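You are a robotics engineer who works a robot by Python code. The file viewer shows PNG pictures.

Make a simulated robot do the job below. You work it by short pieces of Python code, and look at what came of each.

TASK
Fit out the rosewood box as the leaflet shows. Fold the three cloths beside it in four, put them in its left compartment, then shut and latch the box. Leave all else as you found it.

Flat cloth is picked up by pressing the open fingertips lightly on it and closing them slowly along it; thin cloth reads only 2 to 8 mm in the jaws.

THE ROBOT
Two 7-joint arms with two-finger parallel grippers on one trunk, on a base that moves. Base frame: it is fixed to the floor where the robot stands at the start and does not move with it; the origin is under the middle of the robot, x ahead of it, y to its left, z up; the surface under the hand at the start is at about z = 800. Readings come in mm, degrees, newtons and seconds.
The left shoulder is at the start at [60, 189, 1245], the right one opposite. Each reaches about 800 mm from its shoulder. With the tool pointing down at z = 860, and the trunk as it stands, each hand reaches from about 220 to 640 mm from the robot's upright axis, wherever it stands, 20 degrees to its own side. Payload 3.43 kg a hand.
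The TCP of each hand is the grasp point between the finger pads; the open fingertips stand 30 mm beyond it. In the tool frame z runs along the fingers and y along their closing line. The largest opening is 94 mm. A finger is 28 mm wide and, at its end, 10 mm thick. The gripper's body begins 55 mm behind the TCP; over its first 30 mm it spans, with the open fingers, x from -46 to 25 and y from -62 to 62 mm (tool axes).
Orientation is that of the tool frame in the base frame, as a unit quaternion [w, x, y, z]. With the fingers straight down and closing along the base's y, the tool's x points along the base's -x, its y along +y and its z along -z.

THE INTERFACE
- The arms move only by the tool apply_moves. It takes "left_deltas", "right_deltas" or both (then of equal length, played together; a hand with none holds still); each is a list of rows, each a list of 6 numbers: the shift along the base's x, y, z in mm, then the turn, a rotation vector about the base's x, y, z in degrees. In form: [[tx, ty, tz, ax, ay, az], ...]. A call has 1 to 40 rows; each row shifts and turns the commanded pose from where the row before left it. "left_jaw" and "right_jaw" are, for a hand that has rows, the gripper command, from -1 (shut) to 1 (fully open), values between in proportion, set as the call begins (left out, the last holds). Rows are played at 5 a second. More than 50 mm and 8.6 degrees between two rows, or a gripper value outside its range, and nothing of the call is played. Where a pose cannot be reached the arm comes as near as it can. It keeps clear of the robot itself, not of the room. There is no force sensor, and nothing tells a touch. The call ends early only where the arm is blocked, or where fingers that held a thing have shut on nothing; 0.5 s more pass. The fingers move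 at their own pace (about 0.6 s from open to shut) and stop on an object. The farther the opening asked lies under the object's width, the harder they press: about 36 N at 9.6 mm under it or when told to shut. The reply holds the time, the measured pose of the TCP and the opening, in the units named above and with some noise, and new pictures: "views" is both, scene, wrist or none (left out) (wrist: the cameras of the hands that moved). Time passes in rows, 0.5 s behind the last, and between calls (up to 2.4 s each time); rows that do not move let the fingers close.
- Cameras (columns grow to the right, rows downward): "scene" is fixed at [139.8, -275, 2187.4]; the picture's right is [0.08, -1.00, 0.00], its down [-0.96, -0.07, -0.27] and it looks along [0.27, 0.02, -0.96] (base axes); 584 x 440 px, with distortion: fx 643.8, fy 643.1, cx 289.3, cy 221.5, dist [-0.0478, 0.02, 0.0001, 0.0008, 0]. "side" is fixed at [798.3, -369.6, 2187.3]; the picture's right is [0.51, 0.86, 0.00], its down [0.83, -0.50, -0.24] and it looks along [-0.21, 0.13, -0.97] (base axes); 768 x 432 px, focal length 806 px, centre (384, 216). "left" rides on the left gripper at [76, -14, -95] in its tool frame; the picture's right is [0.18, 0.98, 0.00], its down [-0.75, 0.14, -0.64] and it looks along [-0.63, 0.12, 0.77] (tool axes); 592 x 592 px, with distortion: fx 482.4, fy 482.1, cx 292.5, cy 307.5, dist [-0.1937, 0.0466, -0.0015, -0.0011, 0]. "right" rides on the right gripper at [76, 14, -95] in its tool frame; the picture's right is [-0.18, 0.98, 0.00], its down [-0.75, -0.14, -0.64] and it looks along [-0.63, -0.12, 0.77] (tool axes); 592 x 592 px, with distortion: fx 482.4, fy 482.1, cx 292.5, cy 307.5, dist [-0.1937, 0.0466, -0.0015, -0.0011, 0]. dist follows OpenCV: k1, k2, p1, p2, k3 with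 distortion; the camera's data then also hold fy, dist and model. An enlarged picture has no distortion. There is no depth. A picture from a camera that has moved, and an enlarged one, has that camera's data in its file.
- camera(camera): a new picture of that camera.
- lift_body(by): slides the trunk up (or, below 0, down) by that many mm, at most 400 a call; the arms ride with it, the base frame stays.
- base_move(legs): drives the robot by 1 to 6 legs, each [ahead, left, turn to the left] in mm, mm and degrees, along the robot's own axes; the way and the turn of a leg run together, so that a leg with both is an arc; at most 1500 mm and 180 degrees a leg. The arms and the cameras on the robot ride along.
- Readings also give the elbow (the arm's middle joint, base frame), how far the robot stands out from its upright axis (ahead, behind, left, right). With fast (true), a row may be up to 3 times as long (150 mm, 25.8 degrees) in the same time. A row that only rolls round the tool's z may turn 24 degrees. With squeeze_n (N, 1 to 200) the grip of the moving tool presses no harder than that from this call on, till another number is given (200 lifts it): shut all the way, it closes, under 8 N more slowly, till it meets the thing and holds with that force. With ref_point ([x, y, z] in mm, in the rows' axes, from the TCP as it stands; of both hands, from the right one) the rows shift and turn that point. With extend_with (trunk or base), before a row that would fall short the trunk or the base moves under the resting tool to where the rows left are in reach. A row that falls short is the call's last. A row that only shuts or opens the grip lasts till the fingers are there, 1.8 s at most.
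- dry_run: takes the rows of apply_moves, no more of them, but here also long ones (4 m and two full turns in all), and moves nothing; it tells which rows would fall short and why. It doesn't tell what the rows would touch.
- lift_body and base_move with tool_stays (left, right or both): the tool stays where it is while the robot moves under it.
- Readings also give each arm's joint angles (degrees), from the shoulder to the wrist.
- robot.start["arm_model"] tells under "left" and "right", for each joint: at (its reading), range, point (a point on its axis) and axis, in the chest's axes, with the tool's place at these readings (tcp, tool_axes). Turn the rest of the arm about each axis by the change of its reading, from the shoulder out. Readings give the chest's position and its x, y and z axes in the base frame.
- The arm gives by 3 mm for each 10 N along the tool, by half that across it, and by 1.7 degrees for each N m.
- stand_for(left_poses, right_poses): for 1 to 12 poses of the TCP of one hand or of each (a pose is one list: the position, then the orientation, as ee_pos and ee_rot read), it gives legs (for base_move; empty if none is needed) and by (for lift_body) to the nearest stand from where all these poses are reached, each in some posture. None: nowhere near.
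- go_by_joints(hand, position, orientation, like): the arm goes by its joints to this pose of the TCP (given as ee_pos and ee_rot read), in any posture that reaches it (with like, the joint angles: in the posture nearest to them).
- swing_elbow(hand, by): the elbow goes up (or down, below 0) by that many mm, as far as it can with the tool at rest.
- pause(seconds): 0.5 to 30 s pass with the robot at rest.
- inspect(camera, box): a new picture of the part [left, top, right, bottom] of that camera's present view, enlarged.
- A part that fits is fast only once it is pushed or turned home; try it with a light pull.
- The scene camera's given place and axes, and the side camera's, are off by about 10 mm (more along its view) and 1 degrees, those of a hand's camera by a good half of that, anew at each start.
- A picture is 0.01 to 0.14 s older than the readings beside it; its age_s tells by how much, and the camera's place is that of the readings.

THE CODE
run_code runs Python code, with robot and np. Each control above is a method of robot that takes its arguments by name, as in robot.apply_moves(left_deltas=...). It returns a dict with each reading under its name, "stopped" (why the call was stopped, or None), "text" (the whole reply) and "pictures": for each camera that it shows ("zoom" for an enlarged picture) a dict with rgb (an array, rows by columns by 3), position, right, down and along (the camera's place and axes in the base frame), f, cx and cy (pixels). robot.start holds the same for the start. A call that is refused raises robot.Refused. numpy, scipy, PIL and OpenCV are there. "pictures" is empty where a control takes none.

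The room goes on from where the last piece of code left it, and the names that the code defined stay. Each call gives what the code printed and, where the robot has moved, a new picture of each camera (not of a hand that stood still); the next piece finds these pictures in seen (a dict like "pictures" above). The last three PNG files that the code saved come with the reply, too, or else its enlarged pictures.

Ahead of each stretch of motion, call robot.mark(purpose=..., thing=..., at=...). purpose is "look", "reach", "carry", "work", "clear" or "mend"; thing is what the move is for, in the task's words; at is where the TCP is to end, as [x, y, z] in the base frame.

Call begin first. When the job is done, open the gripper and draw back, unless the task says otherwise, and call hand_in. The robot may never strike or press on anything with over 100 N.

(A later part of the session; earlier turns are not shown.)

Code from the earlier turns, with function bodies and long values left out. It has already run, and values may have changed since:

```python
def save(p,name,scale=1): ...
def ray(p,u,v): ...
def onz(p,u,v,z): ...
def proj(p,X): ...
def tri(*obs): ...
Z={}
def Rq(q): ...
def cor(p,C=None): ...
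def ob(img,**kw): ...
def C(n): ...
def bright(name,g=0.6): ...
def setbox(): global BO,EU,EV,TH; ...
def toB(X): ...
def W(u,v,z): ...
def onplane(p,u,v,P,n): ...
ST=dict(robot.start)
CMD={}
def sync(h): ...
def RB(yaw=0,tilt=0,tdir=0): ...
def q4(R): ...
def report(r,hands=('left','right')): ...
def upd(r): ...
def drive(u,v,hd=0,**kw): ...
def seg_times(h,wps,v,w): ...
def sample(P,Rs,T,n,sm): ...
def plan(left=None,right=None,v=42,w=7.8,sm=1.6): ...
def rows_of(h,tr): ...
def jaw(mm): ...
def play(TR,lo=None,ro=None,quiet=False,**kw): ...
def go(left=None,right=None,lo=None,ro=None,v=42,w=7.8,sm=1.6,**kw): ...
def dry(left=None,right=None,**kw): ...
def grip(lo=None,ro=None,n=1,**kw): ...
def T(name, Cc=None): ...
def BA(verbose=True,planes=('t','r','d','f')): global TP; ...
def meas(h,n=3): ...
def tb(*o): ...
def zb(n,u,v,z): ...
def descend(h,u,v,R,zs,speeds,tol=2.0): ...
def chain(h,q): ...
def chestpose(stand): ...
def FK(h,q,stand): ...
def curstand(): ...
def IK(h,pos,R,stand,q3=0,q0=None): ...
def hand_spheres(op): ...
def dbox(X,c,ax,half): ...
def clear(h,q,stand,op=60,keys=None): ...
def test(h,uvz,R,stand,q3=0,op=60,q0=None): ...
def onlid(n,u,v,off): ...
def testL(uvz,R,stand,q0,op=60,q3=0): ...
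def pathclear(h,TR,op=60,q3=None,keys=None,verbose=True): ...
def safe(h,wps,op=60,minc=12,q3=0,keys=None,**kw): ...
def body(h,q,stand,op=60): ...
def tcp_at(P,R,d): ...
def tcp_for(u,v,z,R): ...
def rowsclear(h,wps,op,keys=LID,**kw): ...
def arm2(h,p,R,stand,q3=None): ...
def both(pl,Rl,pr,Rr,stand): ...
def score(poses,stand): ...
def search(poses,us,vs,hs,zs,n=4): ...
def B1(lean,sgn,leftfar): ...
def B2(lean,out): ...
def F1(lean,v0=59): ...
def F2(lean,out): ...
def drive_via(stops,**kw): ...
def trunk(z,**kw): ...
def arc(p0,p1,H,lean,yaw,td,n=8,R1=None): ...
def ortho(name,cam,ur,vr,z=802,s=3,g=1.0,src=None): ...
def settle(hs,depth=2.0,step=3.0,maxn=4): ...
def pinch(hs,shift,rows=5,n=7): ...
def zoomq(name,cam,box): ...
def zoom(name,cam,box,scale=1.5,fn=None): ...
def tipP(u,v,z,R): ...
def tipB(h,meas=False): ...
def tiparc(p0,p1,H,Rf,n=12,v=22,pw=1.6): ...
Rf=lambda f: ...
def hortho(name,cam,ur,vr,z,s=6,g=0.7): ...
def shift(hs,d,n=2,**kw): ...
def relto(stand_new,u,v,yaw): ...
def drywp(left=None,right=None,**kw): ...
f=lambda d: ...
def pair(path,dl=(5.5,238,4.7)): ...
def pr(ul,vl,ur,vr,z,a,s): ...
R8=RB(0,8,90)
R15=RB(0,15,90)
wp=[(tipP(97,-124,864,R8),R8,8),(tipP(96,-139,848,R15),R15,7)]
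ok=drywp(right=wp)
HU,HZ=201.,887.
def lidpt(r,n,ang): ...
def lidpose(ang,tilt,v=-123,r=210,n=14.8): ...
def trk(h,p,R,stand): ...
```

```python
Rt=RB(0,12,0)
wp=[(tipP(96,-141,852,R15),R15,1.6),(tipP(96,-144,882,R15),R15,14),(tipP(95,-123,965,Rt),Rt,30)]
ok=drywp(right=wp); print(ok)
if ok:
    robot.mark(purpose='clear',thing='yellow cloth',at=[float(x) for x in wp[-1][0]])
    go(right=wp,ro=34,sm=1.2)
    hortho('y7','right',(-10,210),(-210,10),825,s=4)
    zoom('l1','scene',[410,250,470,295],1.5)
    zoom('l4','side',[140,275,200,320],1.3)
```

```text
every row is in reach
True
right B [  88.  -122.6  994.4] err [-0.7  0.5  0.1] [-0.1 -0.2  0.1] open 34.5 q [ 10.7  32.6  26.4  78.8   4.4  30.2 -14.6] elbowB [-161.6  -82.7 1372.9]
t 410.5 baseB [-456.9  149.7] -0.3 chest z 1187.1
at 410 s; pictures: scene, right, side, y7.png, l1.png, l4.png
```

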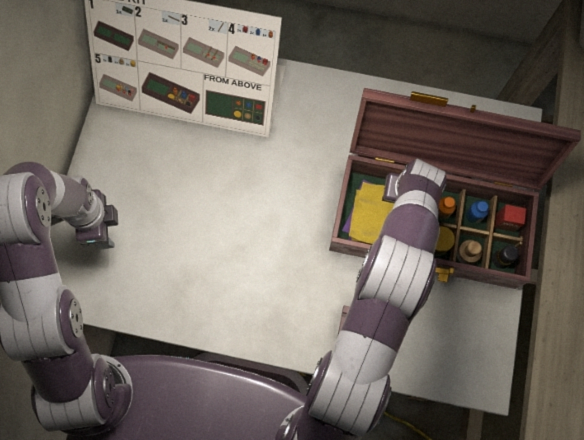

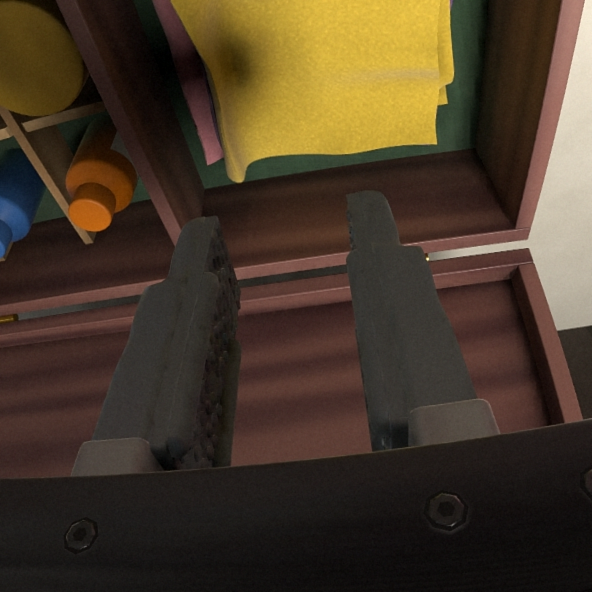

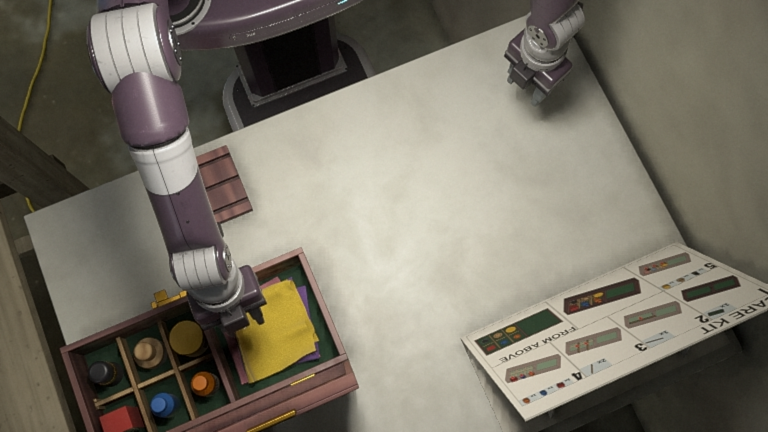

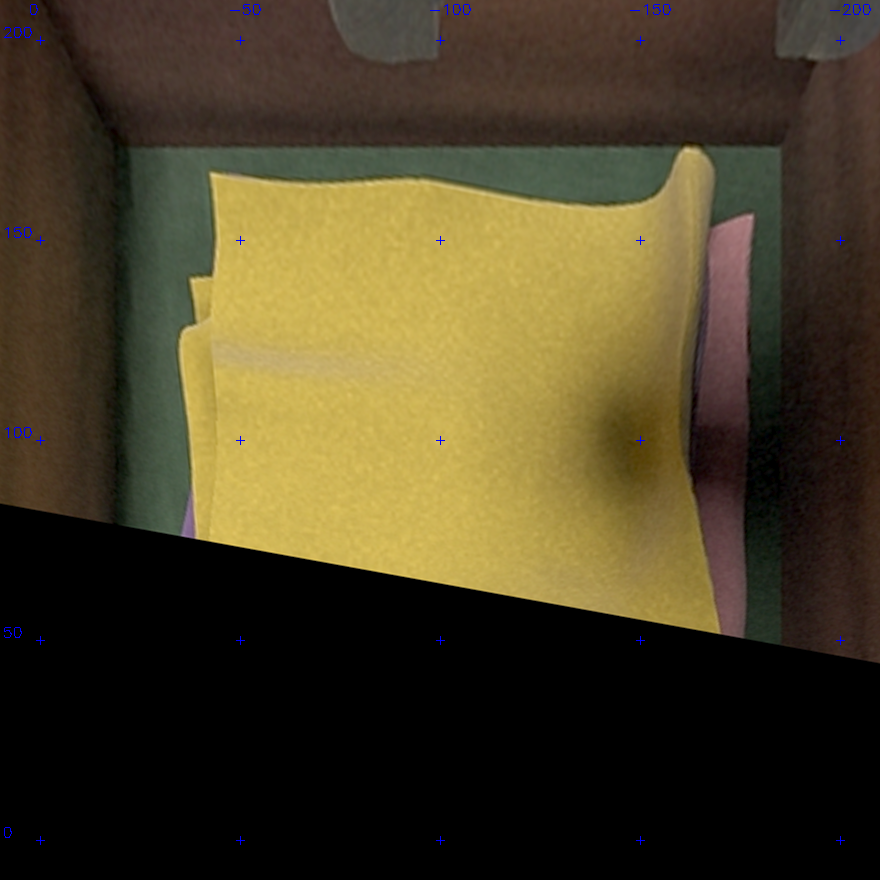

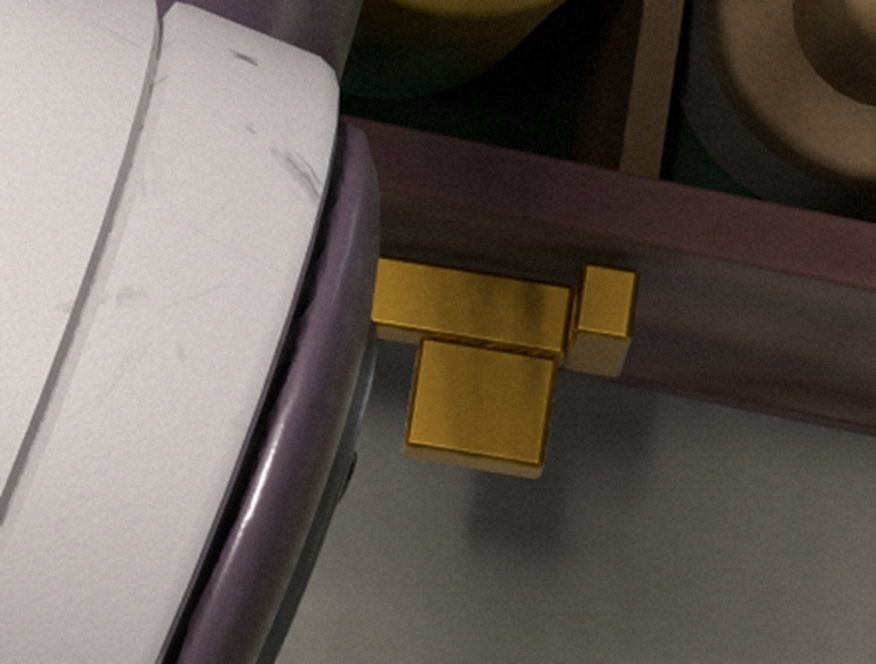

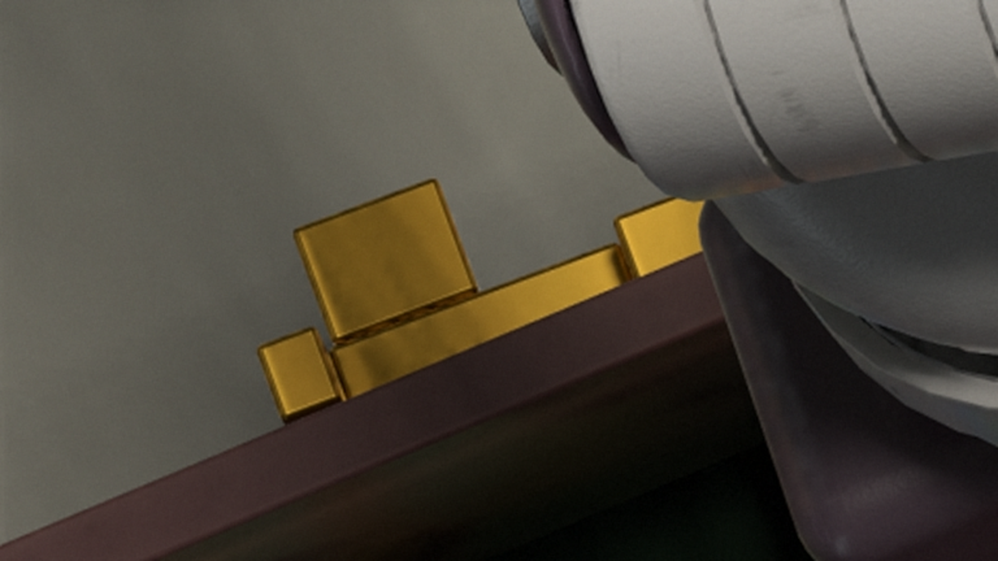

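```python
zoom('c1','right',[340,0,500,160],1.6)
zoom('c2','side',[225,270,335,390],1.5)
zoom('c3','scene',[340,170,420,250],2.0)
```

```text
at 410 s; pictures: c1.png, c2.png, c3.png
```

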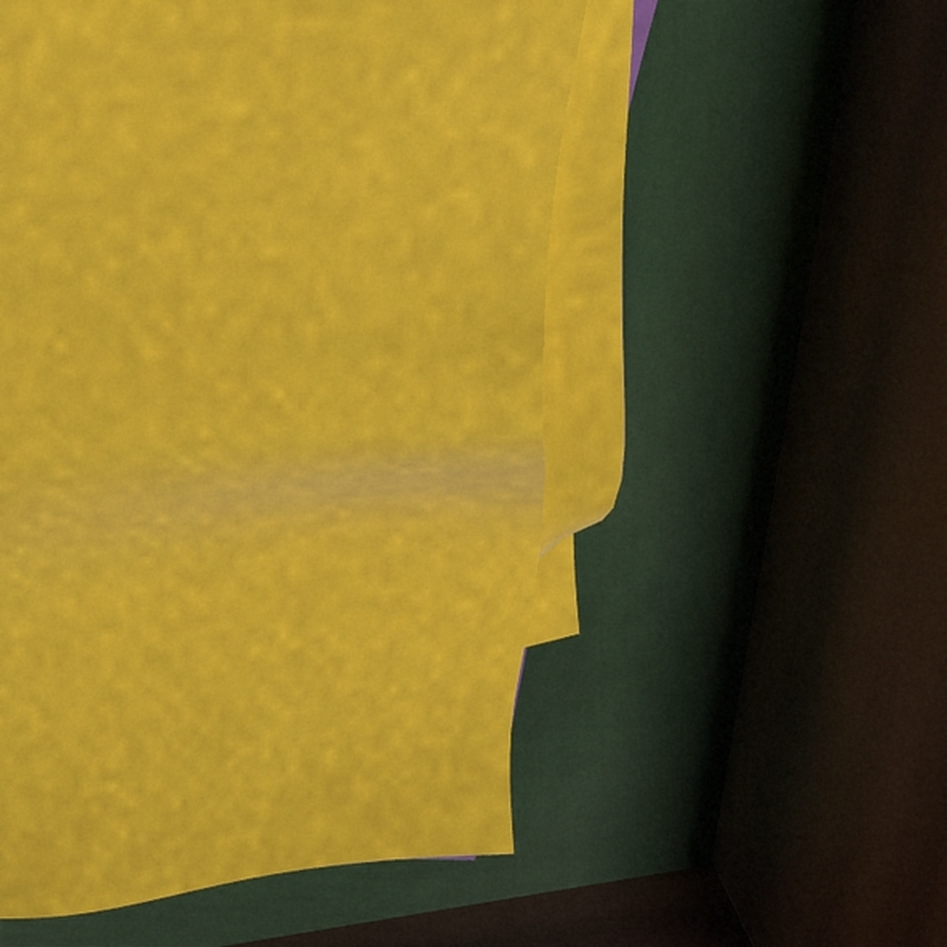

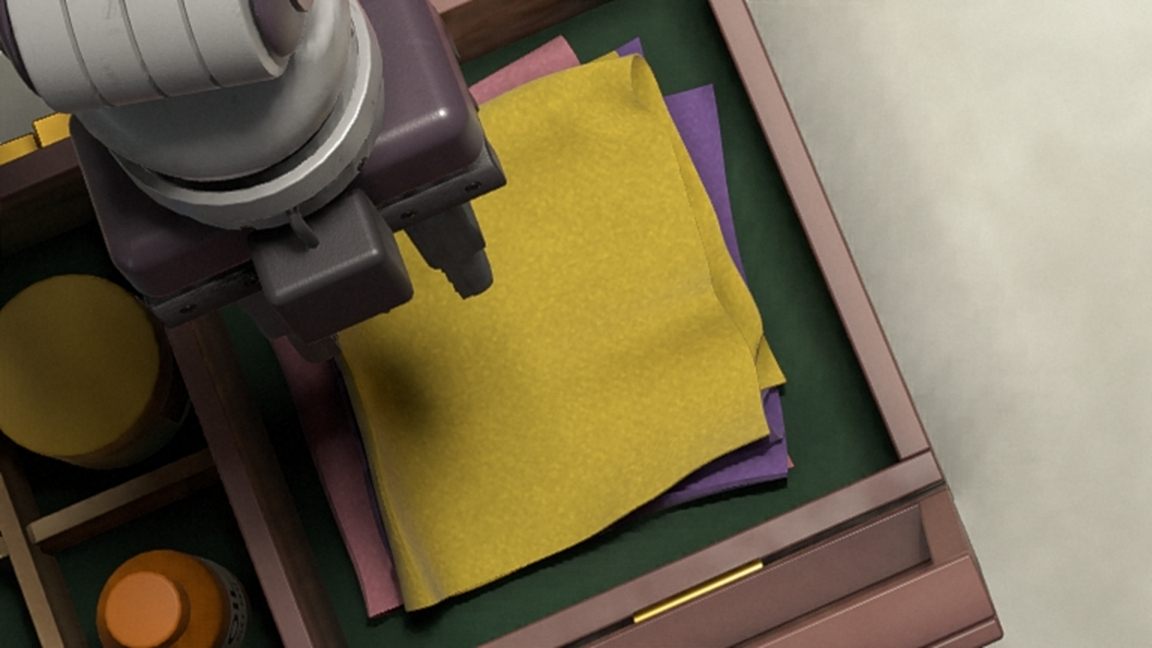

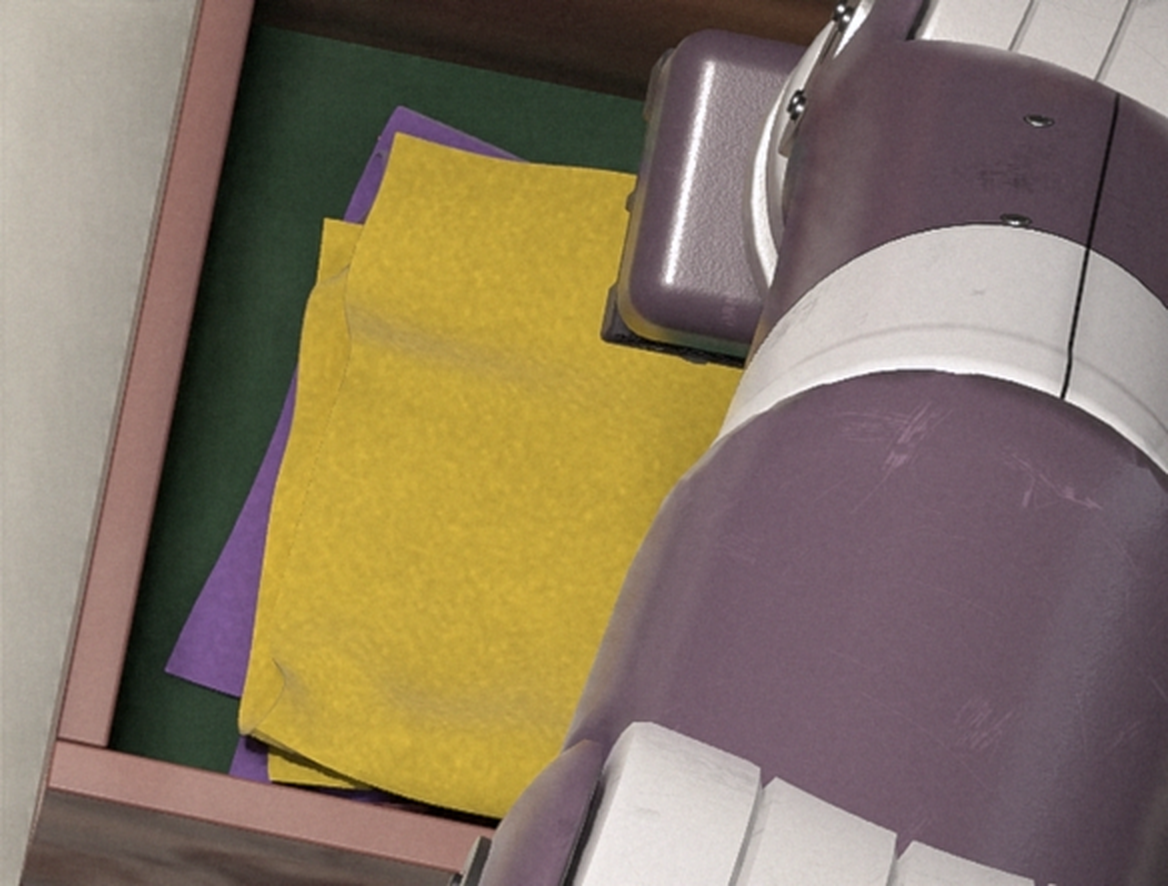

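```python
zoom('c4','right',[160,60,320,220],1.6)
print(Z['c4']['rgb'].shape,Z['c2']['rgb'].shape,Z['c1']['rgb'].shape)
```

```text
(947, 947, 3) (648, 1152, 3) (947, 947, 3)
at 410 s; pictures: c4.png
```

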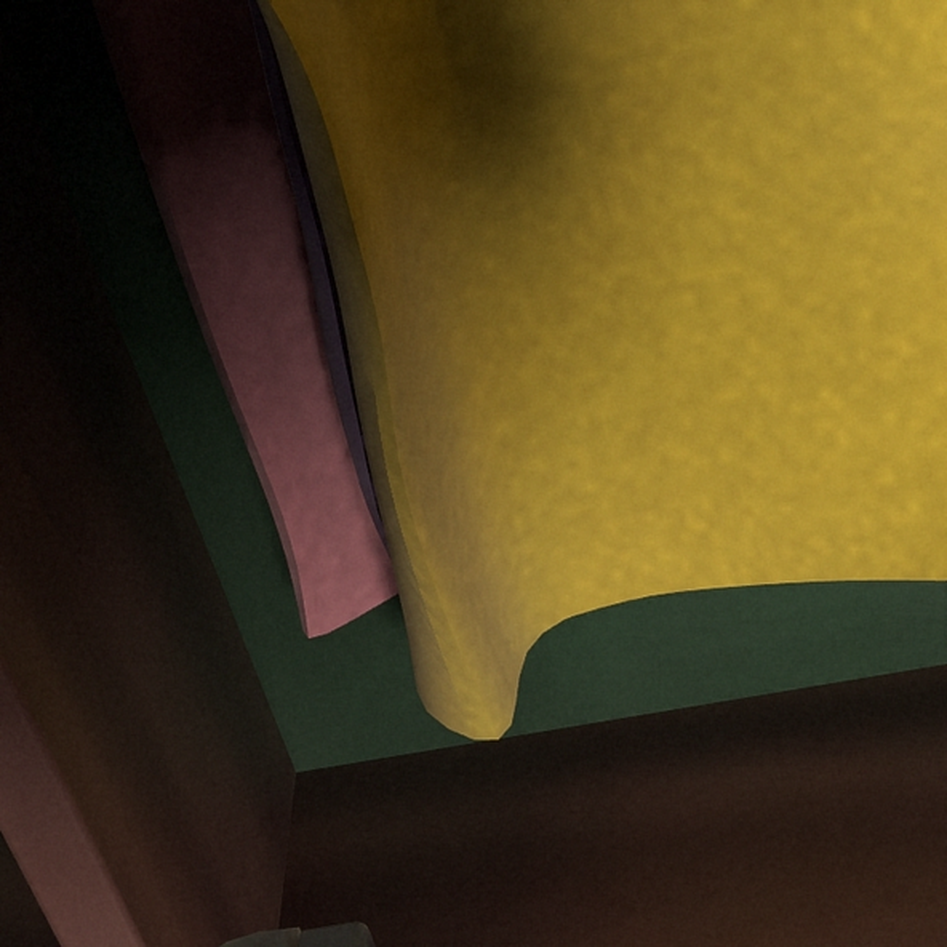

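```python
print('crest',tb(('c4',492,740),('c2',425,606)))
print('pink corner',tb(('c4',308,637),('c2',370,615)))
print('top corner',tb(('c1',514,853),('c2',768,436)),tb(('c3',397,133),('c2',768,436)))
print('l3 corner',tb(('c1',579,633),('c2',785,382)),tb(('c3',325,219),('c2',785,382)))
print('near-left',tb(('c3',243,733),('c2',638,55)))
```

```text
crest (array([ 167.1, -160.1,  833.8]), [0.1, 0.1])
pink corner (array([ 161.1, -179.2,  818.4]), [0.8, 0.8])
top corner (array([161.1, -44.5, 833.5]), [0.1, 0.1]) (array([161.2, -44.1, 834.7]), [0.2, 0.2])
l3 corner (array([145.8, -34.3, 816.1]), [0.4, 0.4]) (array([145.9, -33.7, 818.4]), [0.1, 0.1])
near-left (array([ 33.3, -37. , 827.7]), [0.3, 0.3])
at 410 s; pictures: none, as the robot has not moved
```

```python
a,e=tb(('l2',119,246),('l3',857,477));print('top front left',a,e)
b,e=tb(('l2',120,226),('l3',871,507));print('top back left',b,e)
c_,e=tb(('l2',93,311),('l3',863,455));print('base front left',c_,e)
print('top front right',zb('l2',467,310,a[2]),'base right',zb('l2',440,377,c_[2]))
print('pin top',zb('l2',699,381,1101),zb('l2',737,386,1101),zb('l2',701,351,1100),'base',zb('l2',678,426,1082),zb('l2',717,432,1082))
print('hinge',zb('l3',830,257,887),zb('l3',1024,174,887))
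Ra=RB(0,32,0)
wp=[(tipP(135,-123,1050,RB(0,22,0)),RB(0,22,0),40),(tipP(205,-125,1135,Ra),Ra,36)]
print(rowsclear('right',wp,90))
```

```text
top front left [ 253.4  -89.6 1103.5] [0.6, 0.6]
top back left [ 258.5  -89.3 1102. ] [0.5, 0.5]
base front left [ 249.4  -89.  1083.4] [0.4, 0.4]
top front right [ 253.9 -158.  1103.5] base right [ 249.5 -158.2 1083.4]
pin top [ 249.7 -204.4 1101. ] [ 250.2 -211.7 1101. ] [ 256.7 -204.1 1100. ] base [ 249.6 -205.6 1082. ] [ 249.9 -213.2 1082. ]
hinge [200.7 -98.1 887. ] [200.9 -57.9 887. ]
104li/ha 95li/ha 84li/ha 69li/ha 54li/ha 53ta/ha 53ta/ha
every row is in reach
[103.6  94.8  83.9  68.8  54.   52.7  53.3]
at 410 s; pictures: scene, side
```

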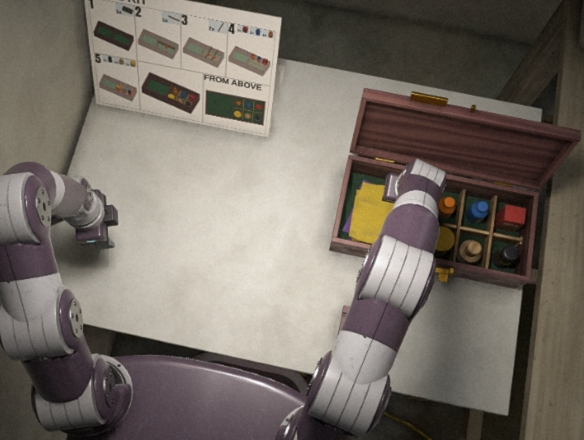

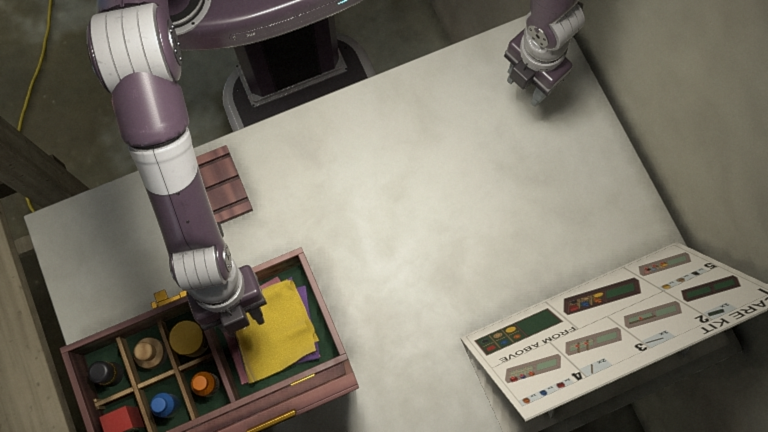

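```python
zoom('f1','right',[130,190,290,350],1.6); bright('f1',0.5)
zoom('f2','side',[240,295,280,335],1.5); bright('f2',0.6)
```

```text
at 410 s; pictures: f1.png, f2.png
```

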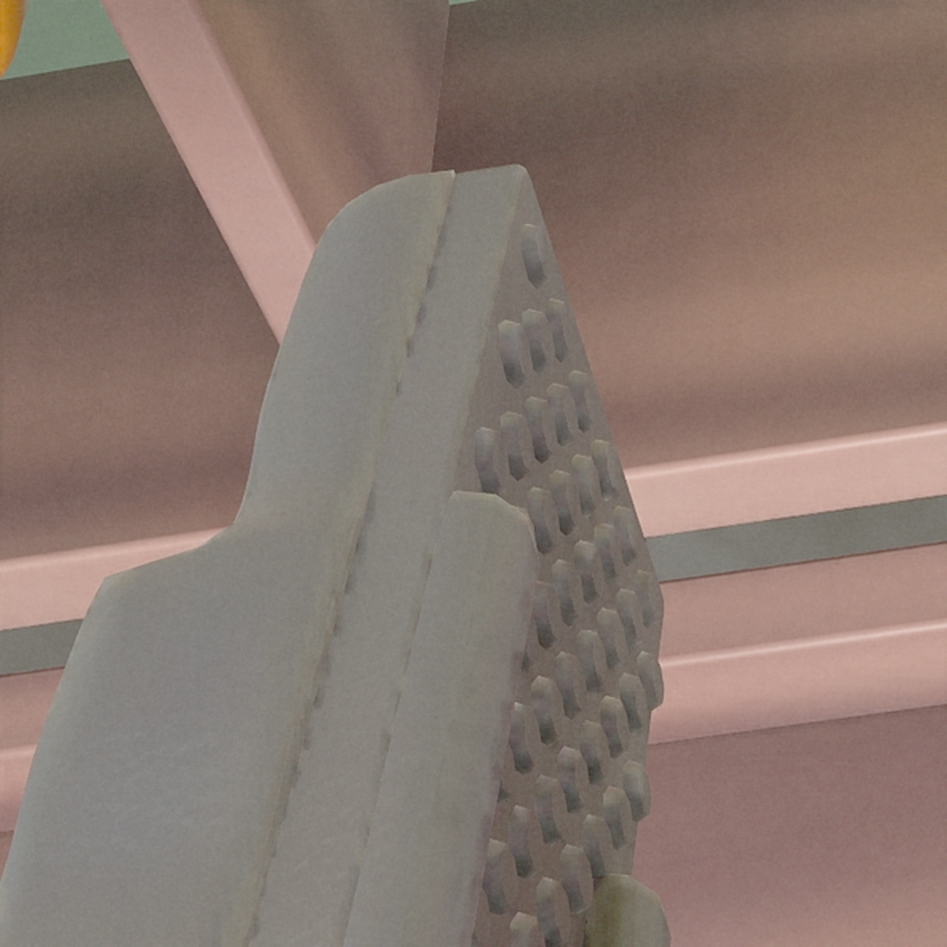

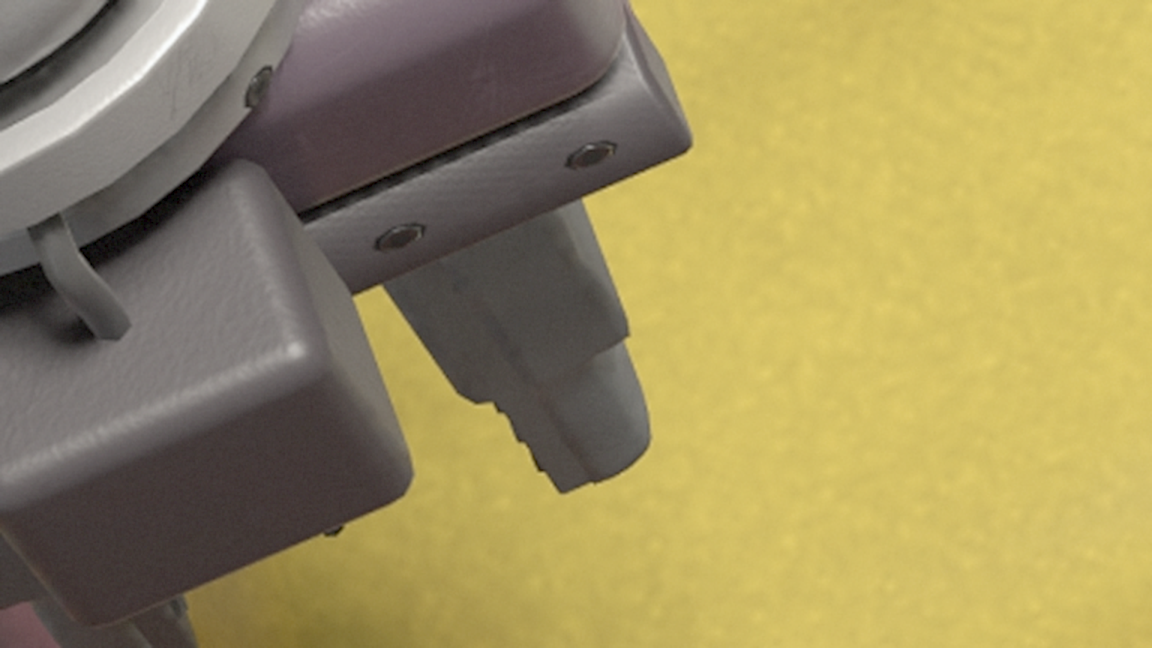

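```python
p,R=np.array(ST['right_ee_pos']),Rq(ST['right_ee_rot'])
n=R.apply([0,1,0])
for yy in (-18.3,):
    for px in [(521,167),(658,585),(452,497),(634,876),(400,800)]:
        X=onplane(C('f1'),px[0],px[1],p+n*yy,n); print(yy,px,R.inv().apply(X-p).round(1))
```

```text
-18.3 (521, 167) [ 12.5 -18.3  31.5]
-18.3 (658, 585) [-14.4 -18.3  32.3]
-18.3 (452, 497) [ 11.7 -18.3   5.6]
-18.3 (634, 876) [-16.5 -18.3  11.5]
-18.3 (400, 800) [ 10.2 -18.3 -11.5]
at 410 s; pictures: none, as the robot has not moved
```

```python
PV=np.array([7,0,23.5])
def lidpose(ang,tilt,v,r=215.5,n=16.7):
    u,z=lidpt(r,n,ang); R=RB(0,tilt,0); return W(u,v,z)-R.apply(PV),R
Ra=RB(0,28,0)
pg,Rg=lidpose(100,28,-126)
pre=pg-Ra.apply([0,0,38])
wp=[(tipP(135,-124,1050,RB(0,20,0)),RB(0,20,0),40),(pre+W(-22,0,-2)-W(0,0,0),Ra,36),(pre,Ra,20)]
arcw=[(*lidpose(a,28+(100-a)*0.36,-126),22) for a in range(90,-1,-10)]
ok=drywp(right=wp+[(pg,Rg,12)]+arcw); print(ok)
c=rowsclear('right',wp,92)
if ok and c.min()>10:
    robot.mark(purpose='reach',thing='lid of the rosewood box',at=[float(x) for x in pg])
    go(right=wp,ro=92)
    zoom('t1','right',[60,60,540,400],1.8)
```

```text
right hand would fall short: row 28, 29 (row 28: joint 3, 7 at its end (1 is at the shoulder); short by 23.0 mm and 2.0 degrees; another posture of the arm reaches the last pose; with extend_with the robot looks for a place from which the rows are in reach)
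False
104li/ha 96li/ha 86li/ha 70li/ha 50li/ha 37li/ha 31ta/ha 28ta/ha 25ta/ha
every row is in reach
at 410 s; pictures: scene, side
```

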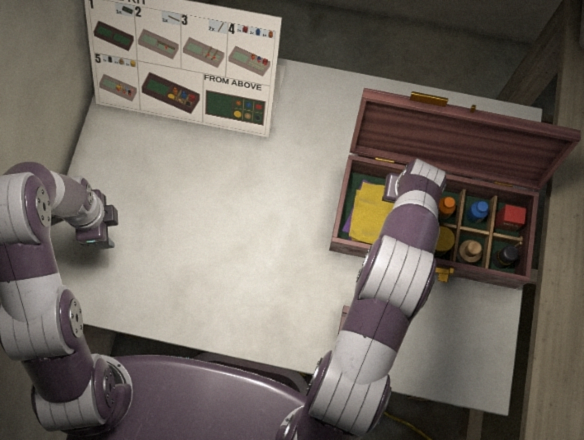

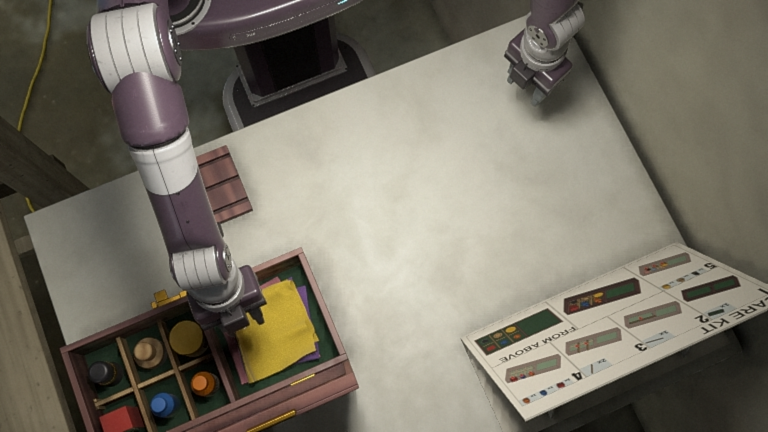

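```python
def emu(dv,dz=0,t0=28,t1=64,du=0):
    off=W(-du,dv,-dz)-W(0,0,0)
    Ra=RB(0,t0,0); pg,Rg=lidpose(100,t0,-126); pre=pg-Ra.apply([0,0,38])
    w=[(CMD['right'][0]+off,CMD['right'][1],50),(tipP(135,-124,1050,RB(0,20,0))+off,RB(0,20,0),50),(pre+off,Ra,50),(pg+off,Rg,30)]
    for a in range(90,-1,-10):
        p,R=lidpose(a,t0+(100-a)*(t1-t0)/100,-126); w.append((p+off,R,24))
    TR=plan(right=w); print(dv,dz,len(TR['right']),robot.dry_run(right_deltas=rows_of('right',TR['right'])[:40])['text'])
for dv in (60,80,87,95,110): emu(dv)
for dv in (87,): emu(dv,80)
```

```text
60 0 25 right hand would fall short: row 16, 19, 20, 23, 25 (row 16: joint 2 at its end (1 is at the shoulder); short by 10.0 mm and 1.0 degrees; another posture of the arm reaches the last pose; with extend_with the robot looks for a place from which the rows are in reach)
80 0 26 every row is in reach
87 0 26 every row is in reach
95 0 26 right hand would fall short: row 17, 19, 20, 21, 23, 25 (row 17: joint 2 at its end (1 is at the shoulder); short by 12.0 mm and 1.0 degrees; another posture of the arm reaches the last pose; with extend_with the robot looks for a place from which the rows are in reach)
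110 0 26 right hand would fall short: row 17, 20, 22, 24 (row 17: joint 2 at its end (1 is at the shoulder); short by 11.0 mm and 1.0 degrees; another posture of the arm reaches the last pose; with extend_with the robot looks for a place from which the rows are in reach)
87 80 26 every row is in reach
at 410 s; pictures: scene, side
```

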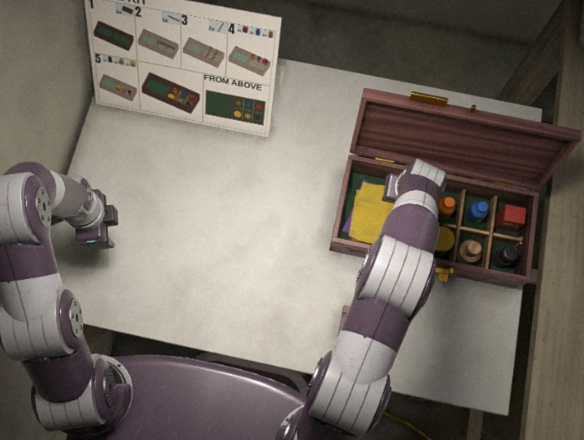

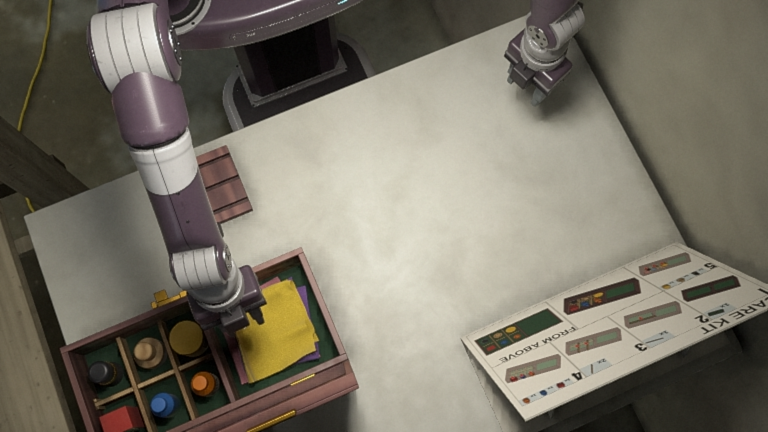

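```python
def wristinfo(p,R,stand):
    c,Rc_=chestpose(stand); Sh=c+Rc_.apply([58.4,-189,0]); w=p-R.apply([0,0,205]); d=w-Sh
    r=np.hypot(d[0],d[1]); e=np.array([d[0]/r,d[1]/r,0]); D=np.hypot(r,d[2]); up=np.array([0,0,1.]); lat=np.cross(up,e)
    q3=np.interp(D,[280,450,560,590],[45,28,10,0])
    b=np.radians(q3+12.2); x,y=158.7+162.5*np.cos(b),162.5*np.sin(b); L=np.hypot(x,y)
    cs=(L*L+D*D-272.7**2)/(2*L*D)
    if abs(cs)>1: return None
    a=np.arctan2(r,d[2])-np.arccos(cs); dirv=lambda t:e*np.sin(t)+up*np.cos(t)
    p4=Sh+L*dirv(a); f=w-p4; fa=np.arctan2(f@e,f[2])%(2*np.pi)+np.radians(7.35); ax=dirv(fa); tz=R.apply([0,0,1])
    return dict(D=round(D),inw=round(np.degrees(np.arctan2(tz@dirv(fa+np.pi/2),tz@ax))),lat=round(np.degrees(np.arcsin(tz@lat)),1),plane=round(np.degrees(np.arctan2(e@EV,e@EU)),1))
st=curstand(); print(st, wristinfo(*CMD['right'],st))
for stand in [(st[0],st[1],st[2],1412)]:
    for t0 in (35,40,45,50):
        print(t0,[wristinfo(*lidpose(a,t0+(100-a)*(62-t0)/100,-126),stand) for a in (100,90,70,0)])
```

```text
(np.float64(-453.34485069720495), np.float64(151.56515501653197), np.float64(-0.34738312155348794), np.float64(1187.1)) {'D': 450, 'inw': 31, 'lat': np.float64(2.3), 'plane': np.float64(-10.9)}
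35 [{'D': 547, 'inw': 12, 'lat': np.float64(5.4), 'plane': np.float64(-9.5)}, {'D': 503, 'inw': -1, 'lat': np.float64(6.4), 'plane': np.float64(-10.4)}, {'D': 424, 'inw': -24, 'lat': np.float64(8.7), 'plane': np.float64(-12.8)}, {'D': 444, 'inw': -81, 'lat': np.float64(22.5), 'plane': np.float64(-25.7)}]
40 [{'D': 535, 'inw': 2, 'lat': np.float64(6.3), 'plane': np.float64(-9.8)}, {'D': 493, 'inw': -9, 'lat': np.float64(7.2), 'plane': np.float64(-10.7)}, {'D': 418, 'inw': -30, 'lat': np.float64(9.5), 'plane': np.float64(-13.1)}, {'D': 444, 'inw': -81, 'lat': np.float64(22.5), 'plane': np.float64(-25.7)}]
45 [{'D': 524, 'inw': -7, 'lat': np.float64(7.1), 'plane': np.float64(-10.1)}, {'D': 484, 'inw': -17, 'lat': np.float64(8.0), 'plane': np.float64(-11.0)}, {'D': 413, 'inw': -36, 'lat': np.float64(10.3), 'plane': np.float64(-13.5)}, {'D': 444, 'inw': -81, 'lat': np.float64(22.5), 'plane': np.float64(-25.7)}]
50 [{'D': 515, 'inw': -15, 'lat': np.float64(8.0), 'plane': np.float64(-10.4)}, {'D': 477, 'inw': -24, 'lat': np.float64(8.8), 'plane': np.float64(-11.3)}, {'D': 410, 'inw': -42, 'lat': np.float64(11.1), 'plane': np.float64(-13.8)}, {'D': 444, 'inw': -81, 'lat': np.float64(22.5), 'plane': np.float64(-25.7)}]
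at 410 s; pictures: none, as the robot has not moved
```

```python
def approach(dz,t0,off=np.zeros(3),v=-126):
    Ra=RB(0,t0,0); pg,Rg=lidpose(100,t0,v); pre=pg-Ra.apply([0,0,40])+[0,0,6]
    R1=RB(-10,28,-11); R2=RB(-10,t0-6,-11)
    zt=965+dz
    return [(tipP(125,-126,zt+2,R1)+off,R1,30),(tipP(195,-128,1124,R2)+off,R2,30),(pre+off,Ra,20)],pg,Rg
for dz,t0 in [(150,58),(170,56),(190,54)]:
    stand=(st[0],st[1],st[2],1187+dz); off=np.array([0,0,-dz])
    w,pg,Rg=approach(dz,t0); print(dz,t0,[(lambda o:(o['D'],o['inw'],float(o['lat'])))(wristinfo(p,R,stand)) for p,R,_ in w],[(lambda o:(o['D'],o['inw'],float(o['lat'])))(wristinfo(*lidpose(a,t0+(100-a)*(64-t0)/100,-126),stand)) for a in (100,80,50,20,0)])
    w,pg,Rg=approach(dz,t0,off); w.append((pg+off,Rg,30))
    for a in range(90,-1,-10):
        p,R=lidpose(a,t0+(100-a)*(64-t0)/100,-126); w.append((p+off,R,24))
    TR=plan(right=w); print(len(TR['right']),robot.dry_run(right_deltas=rows_of('right',TR['right'])[:40])['text'])
```

```text
150 58 [(418, 8, -0.8), (419, -24, -2.6), (444, -28, 9.9)] [(483, -24, 9.2), (409, -38, 11.1), (329, -62, 15.5), (332, -83, 21.0), (383, -87, 23.4)]
26 every row is in reach
170 56 [(418, 8, -0.8), (426, -23, -2.5), (452, -26, 9.5)] [(490, -22, 8.9), (417, -38, 10.8), (339, -62, 15.2), (347, -83, 20.9), (400, -87, 23.4)]
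26 every row is in reach
190 54 [(418, 8, -0.8), (434, -21, -2.4), (460, -24, 9.2)] [(499, -20, 8.6), (425, -37, 10.5), (349, -62, 15.0), (362, -82, 20.7), (418, -86, 23.4)]
26 every row is in reach
at 410 s; pictures: scene, side
```

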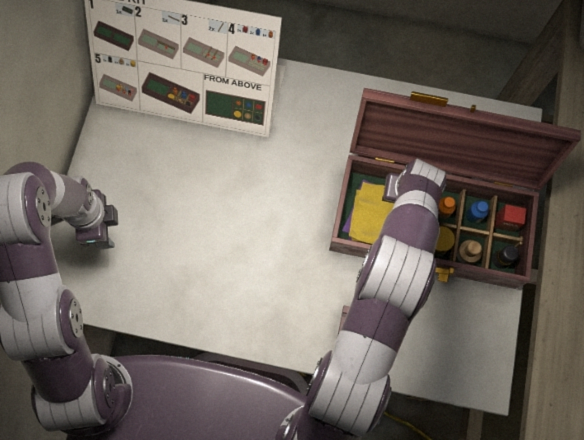

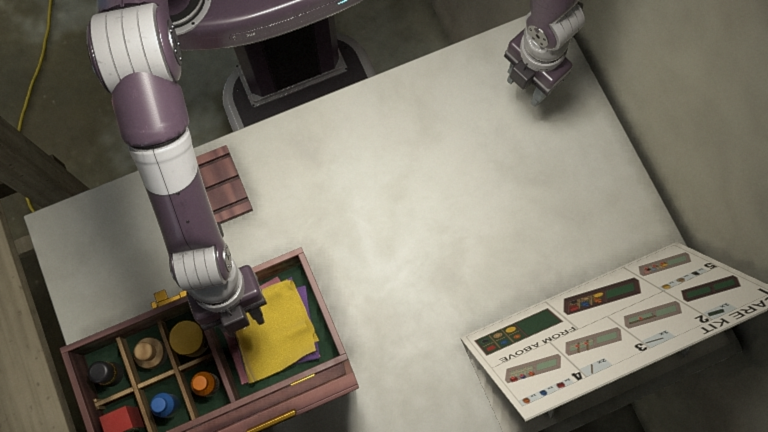

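```python
T0=54
pg,Rg=lidpose(100,T0,-126)
robot.mark(purpose='reach',thing='lid of the rosewood box',at=[float(x) for x in pg])
trunk(1347)
Ra=RB(0,T0,0); pre=pg-Ra.apply([0,0,40])+[0,0,4]
R1=RB(-9,28,-9.5); R2=RB(-8,T0-6,-8.3)
wp=[(tipP(125,-125,1127,R1),R1,30),(tipP(195,-127,1124,R2),R2,30),(pre,Ra,20)]
arcw=[(*lidpose(a,T0+(100-a)*(64-T0)/100,-126),24) for a in range(90,-1,-10)]
ok=drywp(right=wp+[(pg,Rg,20)]+arcw); print(ok)
c=rowsclear('right',wp,92)
if ok and c.min()>5:
    go(right=wp,ro=92)
    zoom('t1','right',[30,100,560,420],1.8)
```

```text
left B [ -90.9  448.4 1122.2] err [0. 0. 0.] [0. 0. 0.] open 44.4 q [ 20.   33.3   6.3 124.8   0.7  15.7 -90.4] elbowB [-192.6  412.6 1579.9]
right B [  88.2 -123.2 1154. ] err [0. 0. 0.] [0. 0. 0.] open 34.5 q [ 10.9  33.1  25.2  79.6   4.6  30.  -14.9] elbowB [-160.6  -83.4 1533.9]
t 413.0 baseB [-456.9  149.7] -0.3 chest z 1346.5
every row is in reach
True
133li/ha 122li/ha 109li/ha 93li/ha 74li/ha 56ta/ha 43ta/ha 33ta/ha 29ta/ha
every row is in reach
right B [ 207.4 -125.7 1143.3] err [-0.1  0.4 -0. ] [ 0.1 -0.   0.1] open 92.0 q [ 11.3  41.4  33.9  71.5 -25.3 -22.4  16.9] elbowB [-134.  -91. 1473.]
t 415.4 baseB [-456.9  149.7] -0.3 chest z 1346.6
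at 415 s; pictures: scene, right, left, side, t1.png
```

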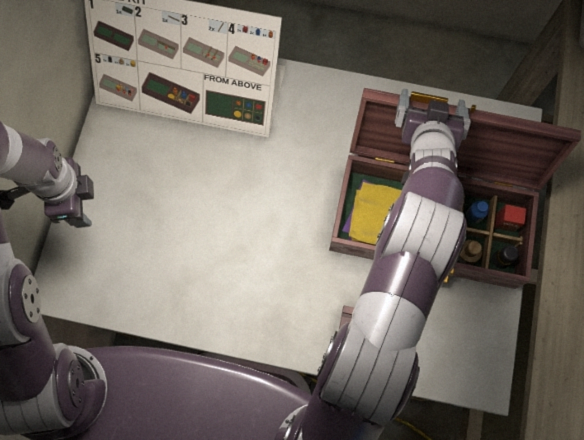

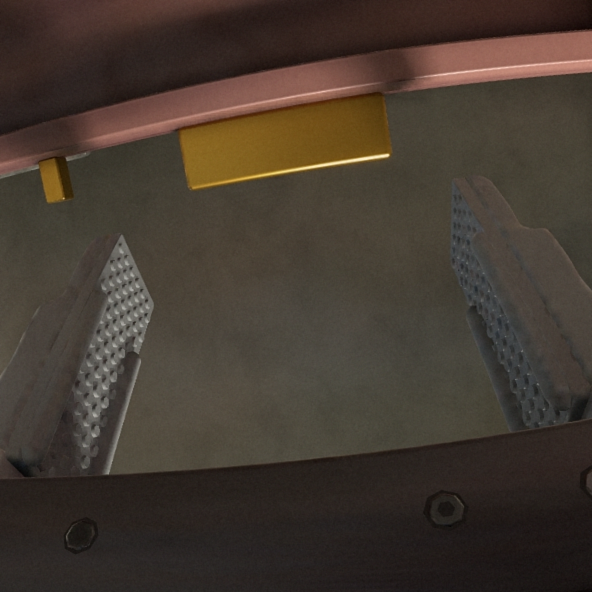

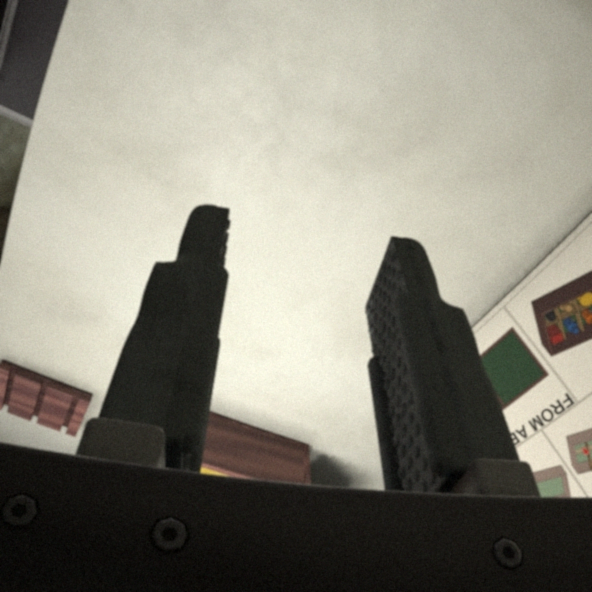

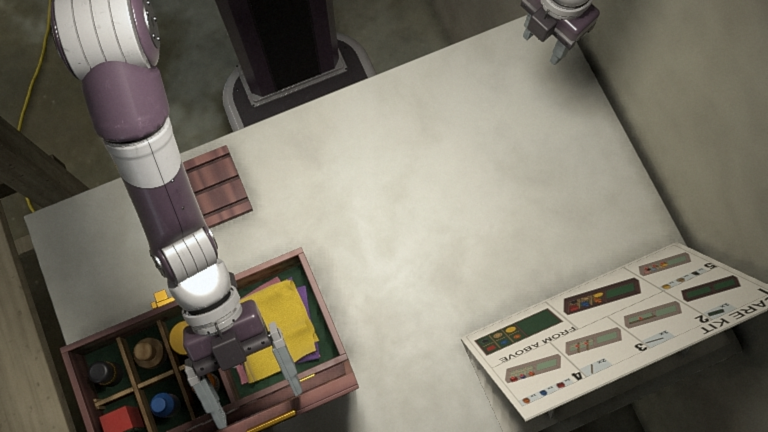

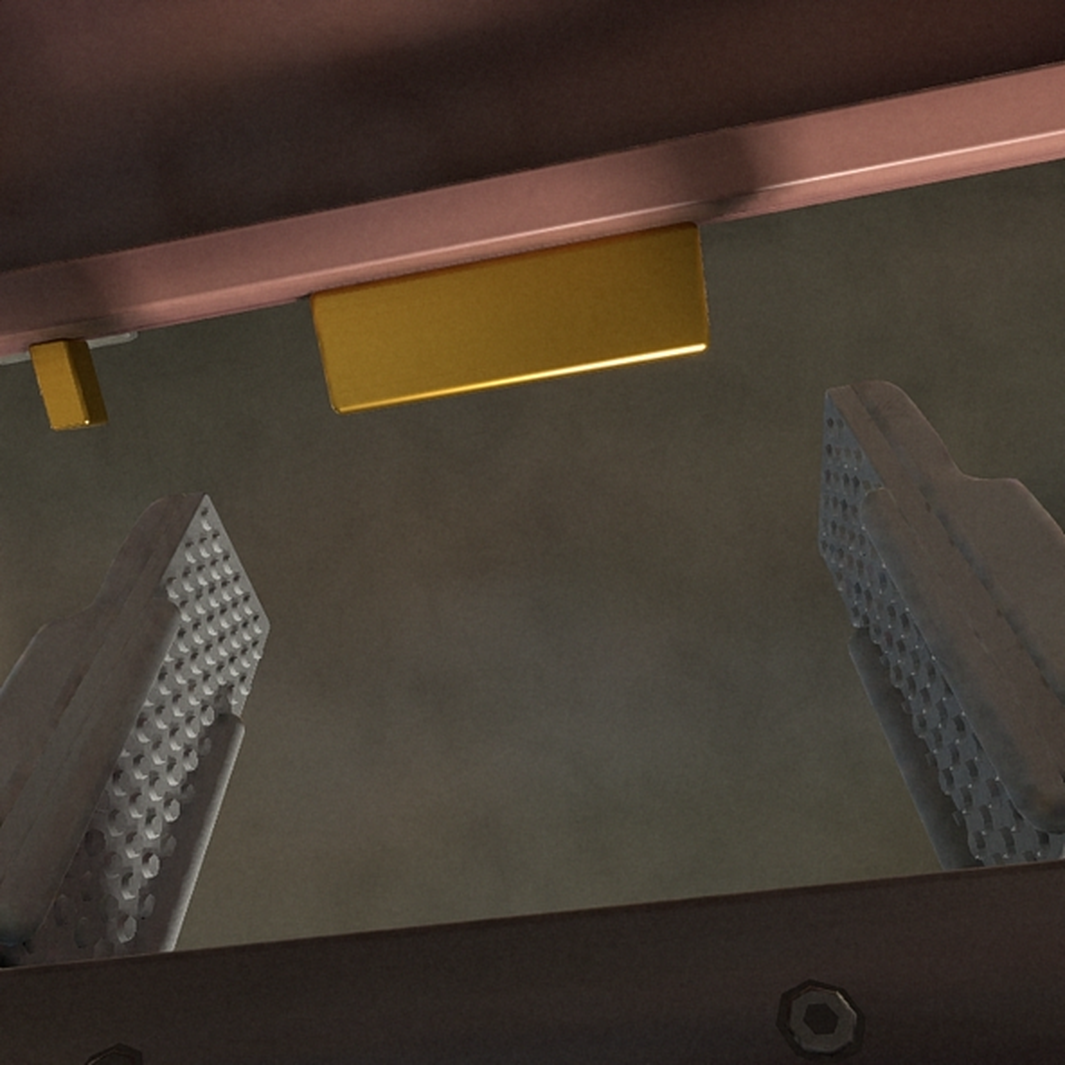

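```python
from scipy.optimize import least_squares
pc=C('t1')
obs=np.array([[336,412],[708,349],[311,294],[698,222]])
def mdl(x):
    u,v,z=x[:3]; L=69.0
    return [W(u+3.6,v-L/2,z+20.4),W(u+3.6,v+L/2,z+20.4),W(u,v-L/2,z),W(u,v+L/2,z)]
s=least_squares(lambda x:(proj(pc,mdl(x))-obs).ravel(),[249,-126,1083]); print('tab base front centre',s.x.round(1),s.fun.round(1))
p,R=np.array(ST['right_ee_pos']),Rq(ST['right_ee_rot'])
for sy,px in ((-1,(206,494)),(-1,(269,625)),(1,(829,390)),(1,(820,552))):
    n=R.apply([0,1,0]); X=onplane(pc,*px,p+n*sy*47,n); print(sy,R.inv().apply(X-p).round(1),toB(X).round(1))
zoom('t2','scene',[385,75,485,130],1.8)
zoom('t3','side',[195,365,325,432],1.5)
```

```text
tab base front centre [ 249.9 -124.7 1079.1] [-0.5 -0.3  1.8 -1.1  0.1  0.7 -1.4  0.7]
-1 [ 13.7 -47.   29.3] [ 223.1 -172.6 1114.9]
-1 [-13.1 -47.   29.2] [ 238.8 -172.6 1136.6]
1 [14.2 47.  29.6] [ 223.   -78.6 1114.5]
1 [-14.7  47.   30.1] [ 240.4  -78.6 1137.6]
at 415 s; pictures: t2.png, t3.png
```

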